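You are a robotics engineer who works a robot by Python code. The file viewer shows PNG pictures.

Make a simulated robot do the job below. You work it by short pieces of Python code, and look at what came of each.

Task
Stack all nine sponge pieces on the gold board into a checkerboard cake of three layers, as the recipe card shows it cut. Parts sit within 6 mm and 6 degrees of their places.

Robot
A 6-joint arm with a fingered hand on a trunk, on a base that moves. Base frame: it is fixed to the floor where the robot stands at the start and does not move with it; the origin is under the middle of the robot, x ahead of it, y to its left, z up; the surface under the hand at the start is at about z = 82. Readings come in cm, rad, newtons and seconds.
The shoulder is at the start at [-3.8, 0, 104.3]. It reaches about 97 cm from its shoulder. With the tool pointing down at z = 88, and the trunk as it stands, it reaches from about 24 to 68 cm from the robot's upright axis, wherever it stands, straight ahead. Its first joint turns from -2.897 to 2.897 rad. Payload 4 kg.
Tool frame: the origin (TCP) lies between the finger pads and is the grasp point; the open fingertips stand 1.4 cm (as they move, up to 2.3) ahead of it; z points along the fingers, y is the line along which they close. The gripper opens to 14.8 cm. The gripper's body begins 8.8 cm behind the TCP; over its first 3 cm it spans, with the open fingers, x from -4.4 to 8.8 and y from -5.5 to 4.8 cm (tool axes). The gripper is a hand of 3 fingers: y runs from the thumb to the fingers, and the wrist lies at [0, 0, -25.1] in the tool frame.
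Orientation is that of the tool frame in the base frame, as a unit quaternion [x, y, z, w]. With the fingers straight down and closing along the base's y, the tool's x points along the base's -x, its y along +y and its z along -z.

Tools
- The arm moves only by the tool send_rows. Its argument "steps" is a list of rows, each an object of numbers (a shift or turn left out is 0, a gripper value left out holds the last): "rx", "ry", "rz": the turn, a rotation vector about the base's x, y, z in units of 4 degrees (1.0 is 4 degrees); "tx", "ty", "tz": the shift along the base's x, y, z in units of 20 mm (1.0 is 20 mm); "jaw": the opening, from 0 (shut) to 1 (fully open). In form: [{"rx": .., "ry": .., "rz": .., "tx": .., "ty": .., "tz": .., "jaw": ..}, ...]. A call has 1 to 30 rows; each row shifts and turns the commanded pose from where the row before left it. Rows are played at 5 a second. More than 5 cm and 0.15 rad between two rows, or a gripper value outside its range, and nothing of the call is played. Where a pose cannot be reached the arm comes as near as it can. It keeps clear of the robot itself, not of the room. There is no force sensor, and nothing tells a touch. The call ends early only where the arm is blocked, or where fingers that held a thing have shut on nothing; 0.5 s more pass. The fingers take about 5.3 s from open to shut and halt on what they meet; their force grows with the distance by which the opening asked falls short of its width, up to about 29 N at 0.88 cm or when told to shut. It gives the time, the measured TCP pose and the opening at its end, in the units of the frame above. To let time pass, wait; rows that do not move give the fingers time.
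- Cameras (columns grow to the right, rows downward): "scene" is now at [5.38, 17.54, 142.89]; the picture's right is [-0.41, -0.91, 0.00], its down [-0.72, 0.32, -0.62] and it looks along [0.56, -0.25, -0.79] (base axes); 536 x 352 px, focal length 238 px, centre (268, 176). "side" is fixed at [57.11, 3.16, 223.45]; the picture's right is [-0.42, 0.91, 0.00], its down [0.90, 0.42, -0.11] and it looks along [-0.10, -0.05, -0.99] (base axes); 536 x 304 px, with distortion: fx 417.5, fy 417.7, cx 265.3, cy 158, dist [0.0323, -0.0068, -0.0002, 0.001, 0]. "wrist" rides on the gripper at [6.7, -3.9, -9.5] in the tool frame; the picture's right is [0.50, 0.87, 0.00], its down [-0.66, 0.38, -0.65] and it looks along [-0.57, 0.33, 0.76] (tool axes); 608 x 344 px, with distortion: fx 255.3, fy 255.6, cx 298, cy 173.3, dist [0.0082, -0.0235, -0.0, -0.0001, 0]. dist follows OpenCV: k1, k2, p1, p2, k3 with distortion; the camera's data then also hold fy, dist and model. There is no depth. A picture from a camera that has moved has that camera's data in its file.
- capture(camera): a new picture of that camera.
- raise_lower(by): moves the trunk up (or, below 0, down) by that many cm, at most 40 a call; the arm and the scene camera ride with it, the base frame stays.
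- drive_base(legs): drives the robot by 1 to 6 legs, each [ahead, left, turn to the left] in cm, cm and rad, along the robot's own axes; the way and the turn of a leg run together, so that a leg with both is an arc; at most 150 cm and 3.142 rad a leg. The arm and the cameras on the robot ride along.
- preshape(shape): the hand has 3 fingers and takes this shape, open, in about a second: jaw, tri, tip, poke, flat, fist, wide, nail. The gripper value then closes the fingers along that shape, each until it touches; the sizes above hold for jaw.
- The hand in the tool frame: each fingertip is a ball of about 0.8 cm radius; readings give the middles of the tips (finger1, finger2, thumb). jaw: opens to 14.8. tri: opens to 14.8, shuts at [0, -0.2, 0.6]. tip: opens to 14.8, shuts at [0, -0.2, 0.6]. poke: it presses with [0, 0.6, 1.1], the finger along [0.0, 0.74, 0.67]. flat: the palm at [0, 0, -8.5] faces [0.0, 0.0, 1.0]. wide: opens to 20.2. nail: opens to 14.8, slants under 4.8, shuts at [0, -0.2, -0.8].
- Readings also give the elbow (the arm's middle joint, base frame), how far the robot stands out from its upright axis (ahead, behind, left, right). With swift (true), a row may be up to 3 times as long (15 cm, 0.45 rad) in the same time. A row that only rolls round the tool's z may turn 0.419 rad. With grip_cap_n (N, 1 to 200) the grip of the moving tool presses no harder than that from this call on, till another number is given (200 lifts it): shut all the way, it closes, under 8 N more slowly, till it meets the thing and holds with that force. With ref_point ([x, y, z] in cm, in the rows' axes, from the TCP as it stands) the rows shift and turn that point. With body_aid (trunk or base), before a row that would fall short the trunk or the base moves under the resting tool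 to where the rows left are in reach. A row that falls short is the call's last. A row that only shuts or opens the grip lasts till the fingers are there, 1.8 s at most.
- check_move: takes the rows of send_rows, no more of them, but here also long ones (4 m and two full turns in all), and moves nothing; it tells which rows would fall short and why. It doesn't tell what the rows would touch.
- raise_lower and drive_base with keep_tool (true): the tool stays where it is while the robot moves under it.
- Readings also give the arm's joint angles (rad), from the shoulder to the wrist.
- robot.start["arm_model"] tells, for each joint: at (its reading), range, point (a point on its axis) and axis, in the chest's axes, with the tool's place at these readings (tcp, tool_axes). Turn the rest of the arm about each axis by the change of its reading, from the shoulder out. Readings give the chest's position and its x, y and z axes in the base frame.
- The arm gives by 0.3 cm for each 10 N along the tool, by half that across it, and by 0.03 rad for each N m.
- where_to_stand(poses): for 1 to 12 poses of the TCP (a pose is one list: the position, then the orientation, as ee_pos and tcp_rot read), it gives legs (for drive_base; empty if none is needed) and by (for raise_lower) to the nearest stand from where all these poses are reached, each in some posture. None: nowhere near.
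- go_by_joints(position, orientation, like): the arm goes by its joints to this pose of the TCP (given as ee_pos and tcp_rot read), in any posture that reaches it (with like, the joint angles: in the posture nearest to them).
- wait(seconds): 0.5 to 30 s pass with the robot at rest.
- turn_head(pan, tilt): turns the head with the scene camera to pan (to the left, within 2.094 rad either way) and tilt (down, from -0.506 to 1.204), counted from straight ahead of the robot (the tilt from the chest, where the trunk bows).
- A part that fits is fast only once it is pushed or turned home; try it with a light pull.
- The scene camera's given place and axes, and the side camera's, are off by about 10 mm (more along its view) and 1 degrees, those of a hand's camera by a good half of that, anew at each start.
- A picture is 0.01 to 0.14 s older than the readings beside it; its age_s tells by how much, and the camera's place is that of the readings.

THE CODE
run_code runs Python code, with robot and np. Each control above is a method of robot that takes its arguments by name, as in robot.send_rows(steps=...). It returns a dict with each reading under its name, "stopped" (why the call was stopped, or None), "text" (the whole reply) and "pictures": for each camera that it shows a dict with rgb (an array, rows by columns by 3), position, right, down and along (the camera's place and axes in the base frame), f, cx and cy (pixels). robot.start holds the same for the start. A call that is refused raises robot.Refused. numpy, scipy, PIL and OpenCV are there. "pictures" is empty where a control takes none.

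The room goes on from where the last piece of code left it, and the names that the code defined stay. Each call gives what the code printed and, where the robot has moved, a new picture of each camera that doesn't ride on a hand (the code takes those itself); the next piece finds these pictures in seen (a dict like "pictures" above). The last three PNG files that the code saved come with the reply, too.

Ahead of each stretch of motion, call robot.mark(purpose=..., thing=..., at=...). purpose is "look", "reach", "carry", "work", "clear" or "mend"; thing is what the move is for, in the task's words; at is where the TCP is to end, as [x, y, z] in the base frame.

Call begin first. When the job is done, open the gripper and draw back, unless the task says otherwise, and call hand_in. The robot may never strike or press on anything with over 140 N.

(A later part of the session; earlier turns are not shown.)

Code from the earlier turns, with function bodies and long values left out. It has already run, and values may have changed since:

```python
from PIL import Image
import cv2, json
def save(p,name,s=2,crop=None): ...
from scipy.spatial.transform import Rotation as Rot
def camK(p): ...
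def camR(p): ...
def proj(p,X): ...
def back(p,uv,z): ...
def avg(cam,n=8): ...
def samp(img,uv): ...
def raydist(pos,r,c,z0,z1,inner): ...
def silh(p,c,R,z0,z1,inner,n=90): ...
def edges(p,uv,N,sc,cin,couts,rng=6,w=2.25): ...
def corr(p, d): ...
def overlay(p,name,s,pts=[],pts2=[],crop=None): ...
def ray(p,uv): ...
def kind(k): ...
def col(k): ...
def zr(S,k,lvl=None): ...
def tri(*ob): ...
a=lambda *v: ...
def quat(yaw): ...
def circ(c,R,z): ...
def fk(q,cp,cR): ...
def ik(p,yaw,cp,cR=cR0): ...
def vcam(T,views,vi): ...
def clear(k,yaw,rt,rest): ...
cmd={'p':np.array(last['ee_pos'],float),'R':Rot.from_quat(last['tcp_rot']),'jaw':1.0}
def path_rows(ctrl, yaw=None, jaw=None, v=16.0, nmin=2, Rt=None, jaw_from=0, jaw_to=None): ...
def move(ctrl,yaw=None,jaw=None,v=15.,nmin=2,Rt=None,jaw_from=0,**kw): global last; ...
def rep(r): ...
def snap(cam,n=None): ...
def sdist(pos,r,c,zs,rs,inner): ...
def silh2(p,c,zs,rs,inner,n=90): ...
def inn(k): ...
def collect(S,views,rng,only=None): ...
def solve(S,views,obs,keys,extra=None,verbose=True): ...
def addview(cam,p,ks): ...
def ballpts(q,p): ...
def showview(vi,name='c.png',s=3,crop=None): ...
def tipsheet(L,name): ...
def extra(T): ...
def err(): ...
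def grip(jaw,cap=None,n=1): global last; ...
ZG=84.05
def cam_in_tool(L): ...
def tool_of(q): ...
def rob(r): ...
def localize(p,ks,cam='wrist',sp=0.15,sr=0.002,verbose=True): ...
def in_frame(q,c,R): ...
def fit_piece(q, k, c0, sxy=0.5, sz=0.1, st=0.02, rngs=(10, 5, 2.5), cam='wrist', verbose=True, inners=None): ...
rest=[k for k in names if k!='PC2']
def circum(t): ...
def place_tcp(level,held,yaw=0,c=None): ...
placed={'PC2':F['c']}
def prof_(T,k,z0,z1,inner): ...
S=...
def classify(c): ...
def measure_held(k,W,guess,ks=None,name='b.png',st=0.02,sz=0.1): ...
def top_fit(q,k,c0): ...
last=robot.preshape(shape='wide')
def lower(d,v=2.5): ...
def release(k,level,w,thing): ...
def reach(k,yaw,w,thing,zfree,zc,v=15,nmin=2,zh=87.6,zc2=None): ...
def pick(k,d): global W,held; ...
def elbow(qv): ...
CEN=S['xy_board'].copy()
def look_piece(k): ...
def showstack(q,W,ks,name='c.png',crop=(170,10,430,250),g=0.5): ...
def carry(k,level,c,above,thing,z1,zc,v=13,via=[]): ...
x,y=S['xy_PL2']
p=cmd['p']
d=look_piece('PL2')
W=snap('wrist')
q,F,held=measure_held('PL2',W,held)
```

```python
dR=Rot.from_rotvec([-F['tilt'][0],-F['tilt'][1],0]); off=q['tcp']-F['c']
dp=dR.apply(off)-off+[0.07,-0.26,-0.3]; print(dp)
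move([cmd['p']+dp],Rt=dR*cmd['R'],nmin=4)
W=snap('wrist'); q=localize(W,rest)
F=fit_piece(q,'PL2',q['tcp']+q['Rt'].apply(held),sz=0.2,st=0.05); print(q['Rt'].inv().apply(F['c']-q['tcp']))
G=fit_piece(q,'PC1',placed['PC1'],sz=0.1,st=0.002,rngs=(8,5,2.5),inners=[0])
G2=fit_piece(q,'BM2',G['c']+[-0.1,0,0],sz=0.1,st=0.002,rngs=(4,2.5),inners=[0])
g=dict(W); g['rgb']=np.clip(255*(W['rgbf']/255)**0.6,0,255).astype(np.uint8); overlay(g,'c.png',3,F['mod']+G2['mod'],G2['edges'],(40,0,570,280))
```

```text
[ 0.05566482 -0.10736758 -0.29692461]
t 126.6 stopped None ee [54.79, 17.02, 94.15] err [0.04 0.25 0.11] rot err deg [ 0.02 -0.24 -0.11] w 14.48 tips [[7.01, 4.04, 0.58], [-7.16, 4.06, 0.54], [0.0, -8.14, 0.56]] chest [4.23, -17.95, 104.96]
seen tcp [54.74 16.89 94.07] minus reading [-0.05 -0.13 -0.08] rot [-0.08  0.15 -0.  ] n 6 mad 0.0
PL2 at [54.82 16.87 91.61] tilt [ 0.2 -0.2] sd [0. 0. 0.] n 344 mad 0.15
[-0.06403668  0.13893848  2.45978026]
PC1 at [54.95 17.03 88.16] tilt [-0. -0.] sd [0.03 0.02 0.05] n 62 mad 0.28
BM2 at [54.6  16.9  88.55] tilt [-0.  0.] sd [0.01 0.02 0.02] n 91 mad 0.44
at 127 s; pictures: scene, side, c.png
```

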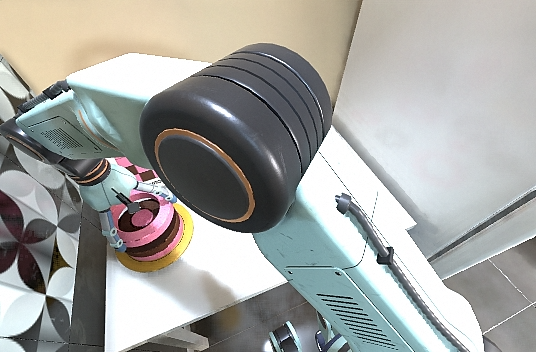

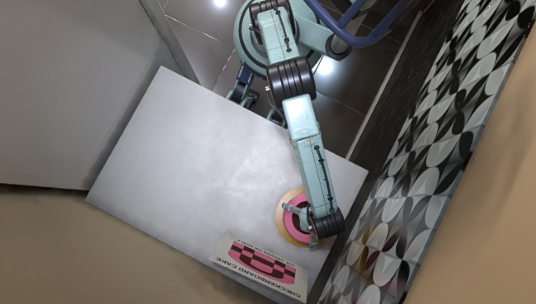

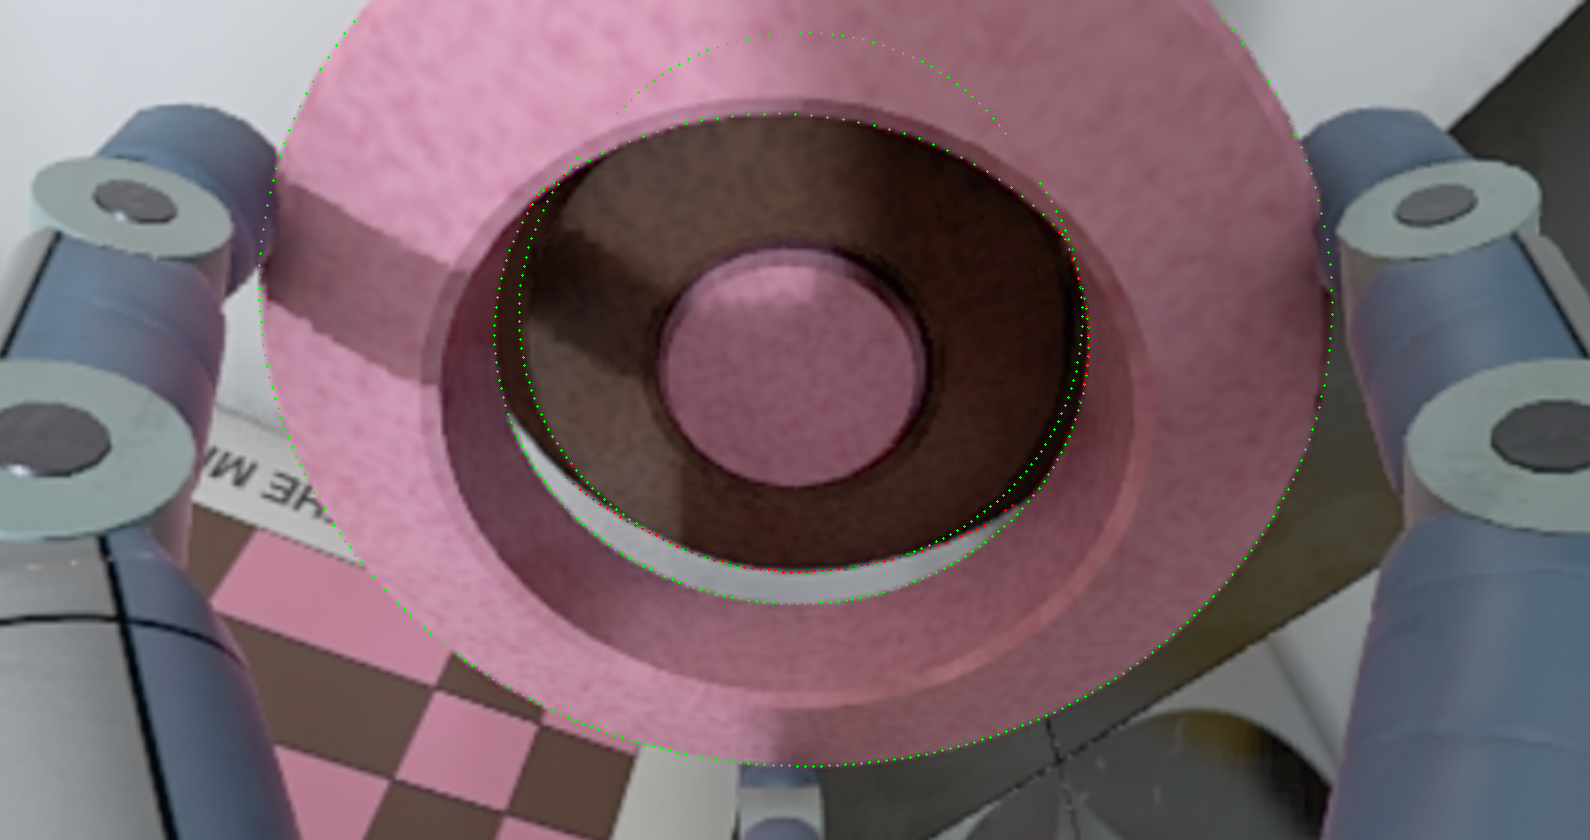

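```python
lower([-0.08,-0.02,-3.14])
W=snap('wrist'); q=localize(W,rest)
F=fit_piece(q,'PL2',q['tcp']+q['Rt'].apply(held),sz=0.2,st=0.05,inners=[0]); print(q['Rt'].inv().apply(F['c']-q['tcp']))
save(np.clip(255*(W['rgbf']/255)**0.7,0,255).astype(np.uint8),'c.png',2.5)
```

```text
t 128.4 stopped None ee [54.64, 17.0, 90.97] err [-0.03  0.25  0.07] rot err deg [ 0.02 -0.24 -0.11] w 14.43 tips [[7.01, 4.04, 0.58], [-7.11, 3.95, 0.52], [0.0, -8.14, 0.56]] chest [4.23, -17.95, 104.96]
seen tcp [54.74 16.85 91.13] minus reading [ 0.1  -0.15  0.16] rot [ 0.    0.12 -0.06] n 8 mad 0.09
PL2 at [54.81 16.86 88.69] tilt [ 0.5 -0.6] sd [0. 0. 0.] n 195 mad 0.17
[-0.05330419  0.16039253  2.43677802]
at 128 s; pictures: scene, side, c.png
```

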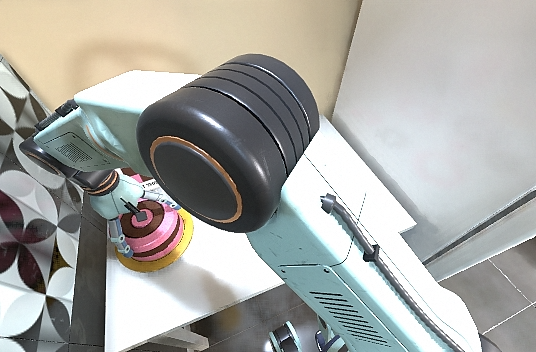

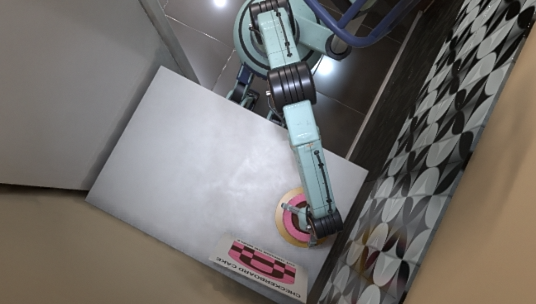

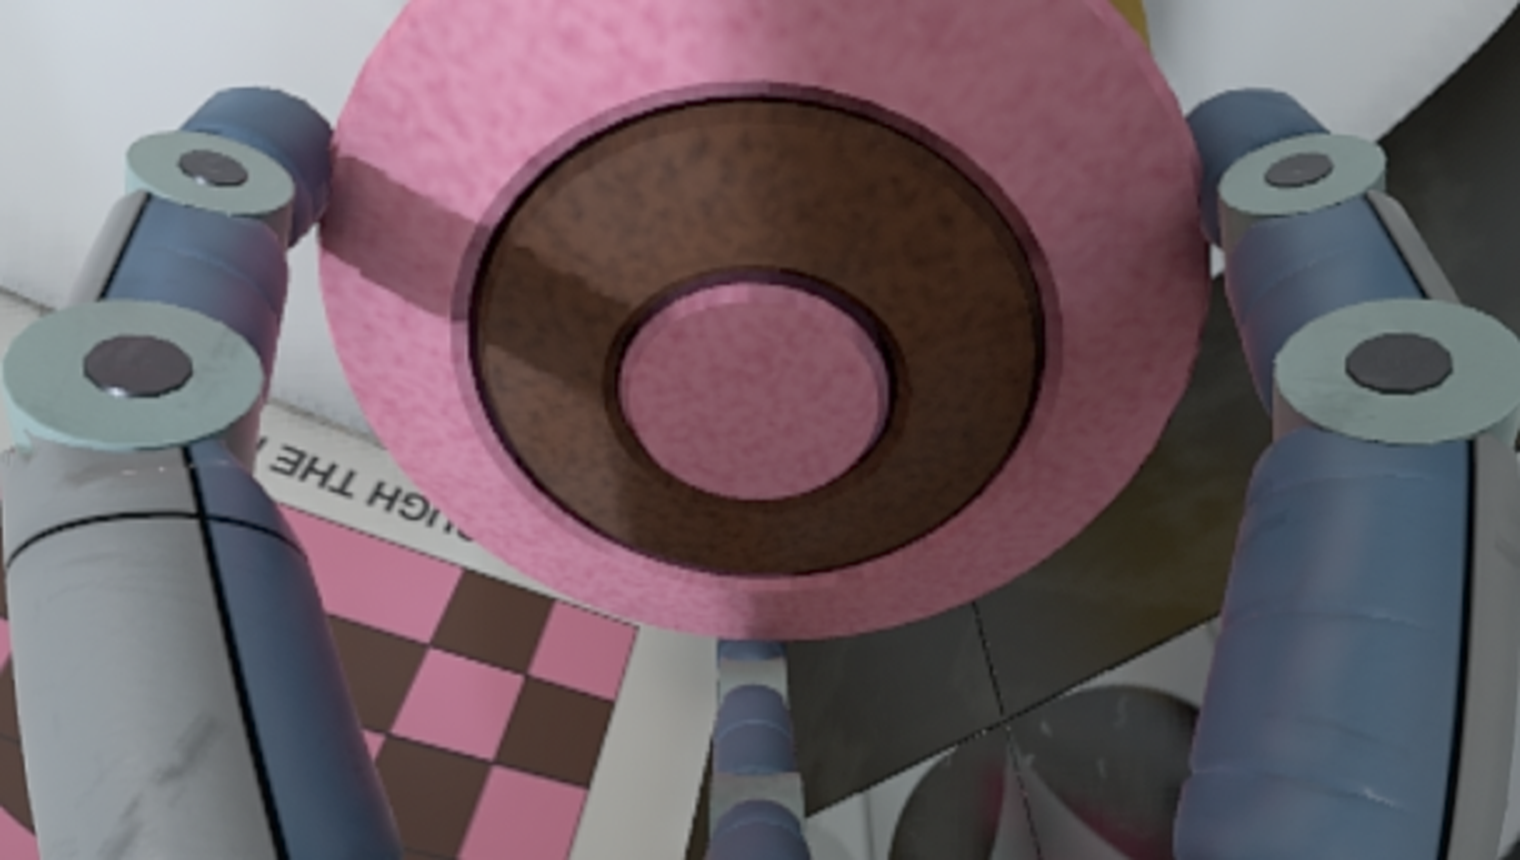

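```python
release('PL2',2,17.0,'large pink sponge ring, top layer')
robot.mark(purpose='clear',thing='finished checkerboard cake',at=[48.,-3.,102.])
p=cmd['p']
move([[p[0],p[1],95],[p[0],p[1],99],[48,-3,102]],yaw=0,jaw=1.0,v=13)
E={c:snap(c) for c in ('wrist','scene','side')}
for c in E:
    q=localize(E[c],['board'],cam=c); print(c); E[c]['q_']=q
    for k in ('PL1','BL','PL2'):
        try:
            F=fit_piece(q,k,np.r_[CEN,82.82+2.8*['PL1','BL','PL2'].index(k)],sz=0.05,st=0.005,rngs=(3,2),inners=[0],cam=c,verbose=False); print('  ',k,'off centre cm',(F['c'][:2]-CEN).round(2),'z',F['c'][2].round(2),'tilt',np.degrees(F['tilt']).round(1))
        except Exception as e: print(k,e)
ims=[]
for c,hw,s in (('wrist',100,3),('scene',50,6),('side',37,8)):
    q=E[c]['q_']; u=proj(q,np.r_[CEN,87])[0].astype(int)
    im=np.array(Image.fromarray(E[c]['rgb']).crop((u[0]-hw,u[1]-hw,u[0]+hw,u[1]+hw)).resize((600,600),Image.BICUBIC)); s=600/(2*hw)
    for R in (2.5,5.03,7.3):
        for v in proj(q,circ(CEN,R,91.22))[::3]: cv2.circle(im,(int((v[0]-u[0]+hw)*s),int((v[1]-u[1]+hw)*s)),1,(0,255,0),-1)
    ims.append(im)
Image.fromarray(np.hstack(ims)).save('c.png'); save(E['wrist'],'b.png',2)
print({k:(v-np.r_[CEN,0]).round(2).tolist() for k,v in placed.items()})
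```

```text
t 129.9 stopped None ee [54.64, 17.0, 91.01] err [-0.03  0.25  0.11] rot err deg [ 0.02 -0.24 -0.11] w 17.0 tips [[8.01, 4.64, 0.0], [-8.01, 4.63, -0.03], [0.01, -9.41, -0.1]] chest [4.23, -17.96, 104.96]
seen tcp [54.73 16.85 91.18] minus reading [ 0.09 -0.15  0.17] rot [ 0.02  0.09 -0.06] n 8 mad 0.08
PL2 at [54.8  16.84 88.63] tilt [ 0.1 -0.1] sd [0. 0. 0.] n 222 mad 0.16
t 132.3 stopped None ee [47.83, -2.63, 102.01] err [-0.17  0.37  0.01] rot err deg [0.23 0.34 0.11] w 20.18 tips [[9.6, 5.58, -1.24], [-9.63, 5.58, -1.36], [0.03, -10.84, -1.35]] chest [4.22, -17.95, 104.96]
seen tcp [ 47.84  -2.75 102.12] minus reading [ 0.01 -0.12  0.11] rot [-0.1  -0.17 -0.1 ] n 132 mad 0.08
wrist
   PL1 off centre cm [-0.01 -0.03] z 82.87 tilt [-0. -0.]
   BL off centre cm [-0.11  0.11] z 85.74 tilt [ 0.3 -0.6]
   PL2 off centre cm [-0.06 -0.1 ] z 88.46 tilt [ 0.4 -0.1]
scene
   PL1 off centre cm [-0.02 -0.09] z 82.8 tilt [-0.1  0.2]
   BL off centre cm [-0.07  0.13] z 85.62 tilt [ 0. -0.]
   PL2 off centre cm [ 0.02 -0.17] z 88.45 tilt [ 0.2 -0.4]
side
   PL1 off centre cm [-0.28  0.21] z 82.84 tilt [-0. -0.]
   BL off centre cm [0.62 1.34] z 85.62 tilt [-0.  0.]
   PL2 off centre cm [-0.07 -0.2 ] z 88.41 tilt [-0.  0.]
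{'PC2': [-0.03, -0.05, 82.82], 'BM1': [0.03, 0.04, 82.82], 'PL1': [-0.01, 0.01, 82.76], 'BC': [0.0, 0.05, 85.66], 'PM': [0.01, 0.18, 85.65], 'BL': [-0.07, 0.13, 85.66], 'PC1': [0.08, -0.01, 88.46], 'BM2': [-0.07, -0.02, 88.45], 'PL2': [-0.03, -0.22, 88.63]}
at 132 s; pictures: scene, side, a.png, c.png, b.png
```

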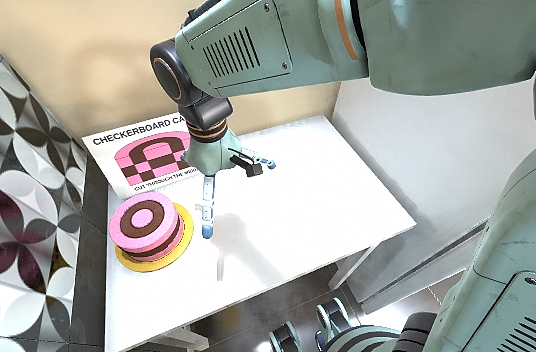

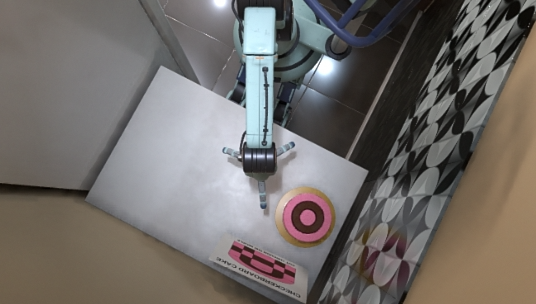

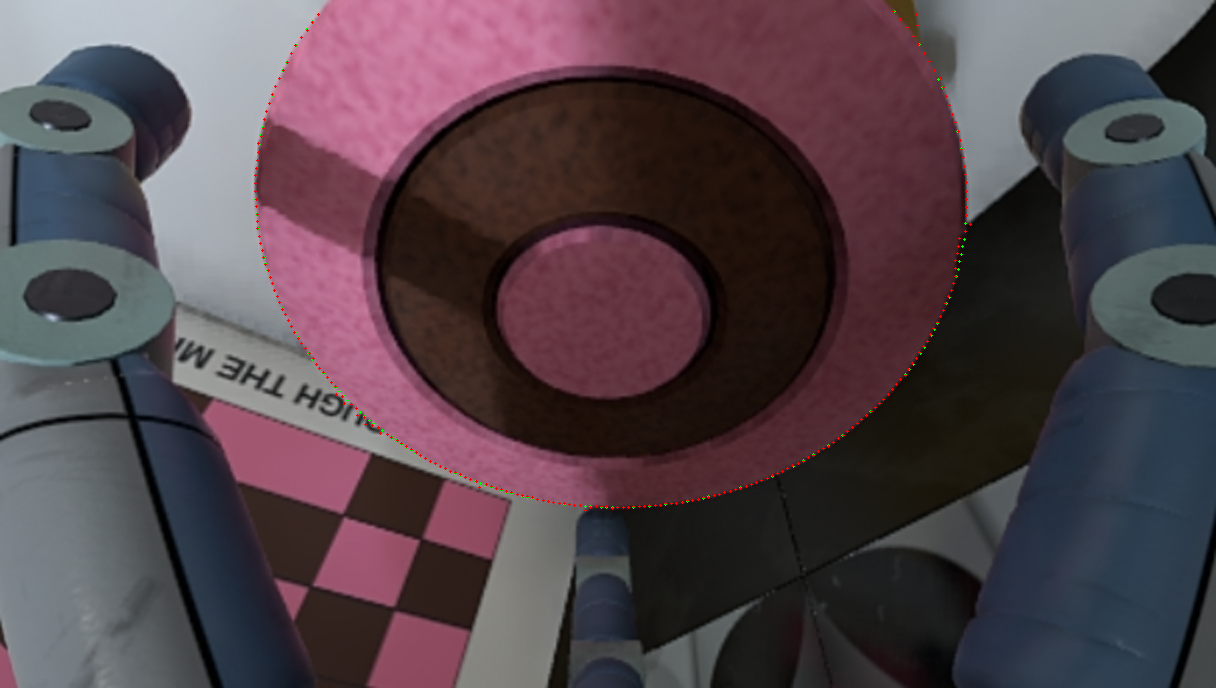

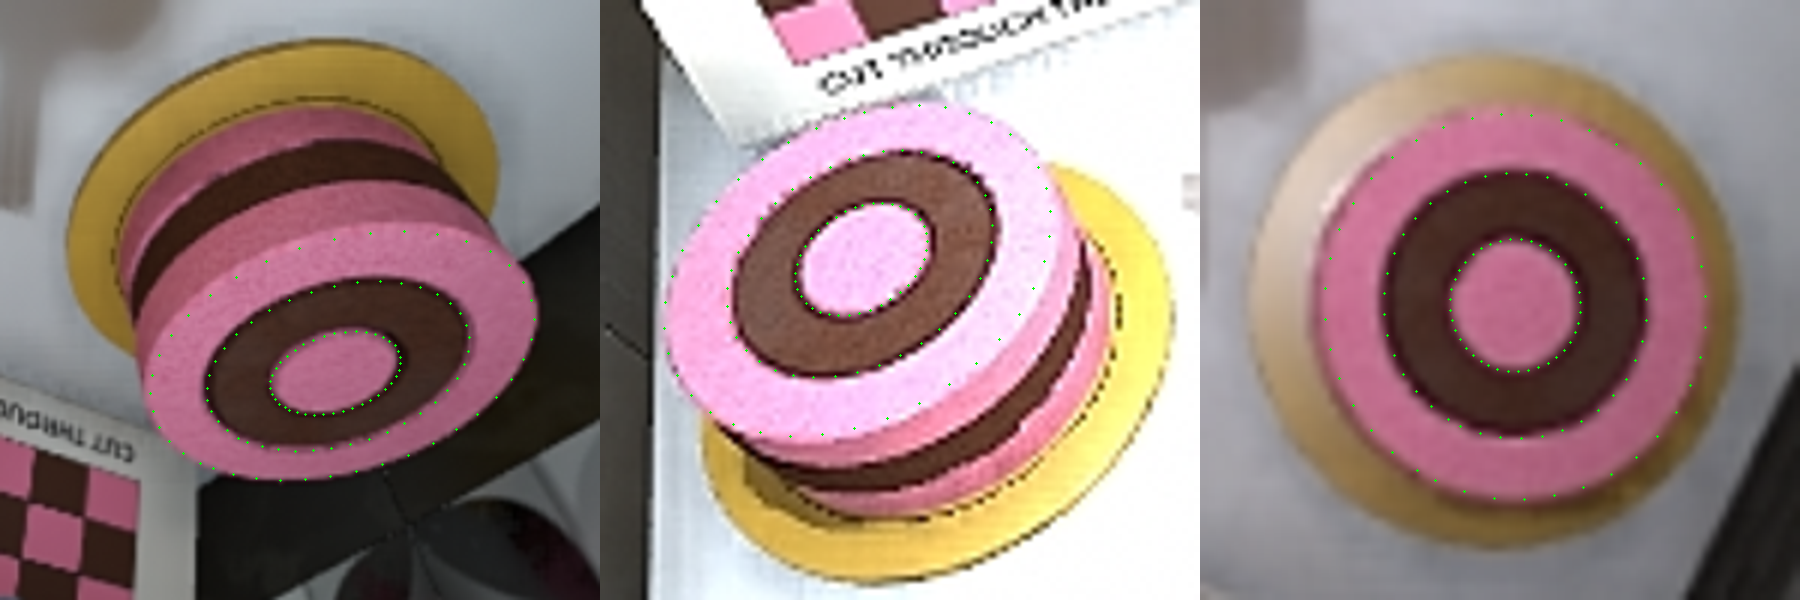

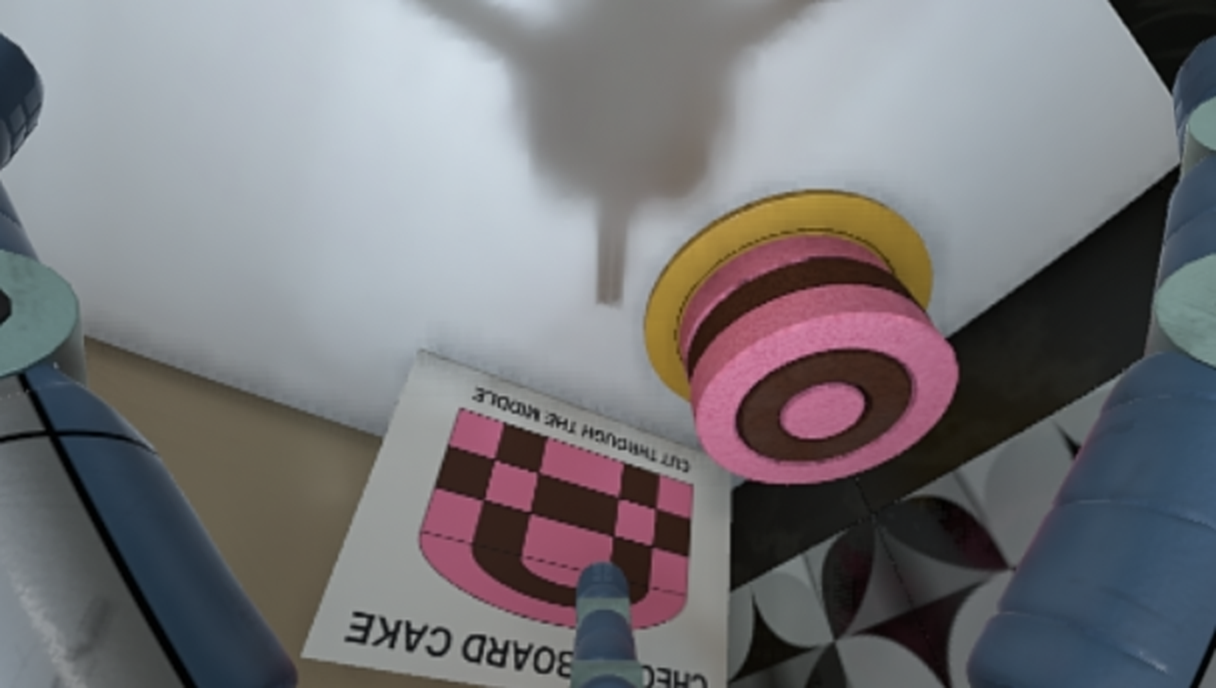

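Request:
hand_in()

```text
Handed in.
```

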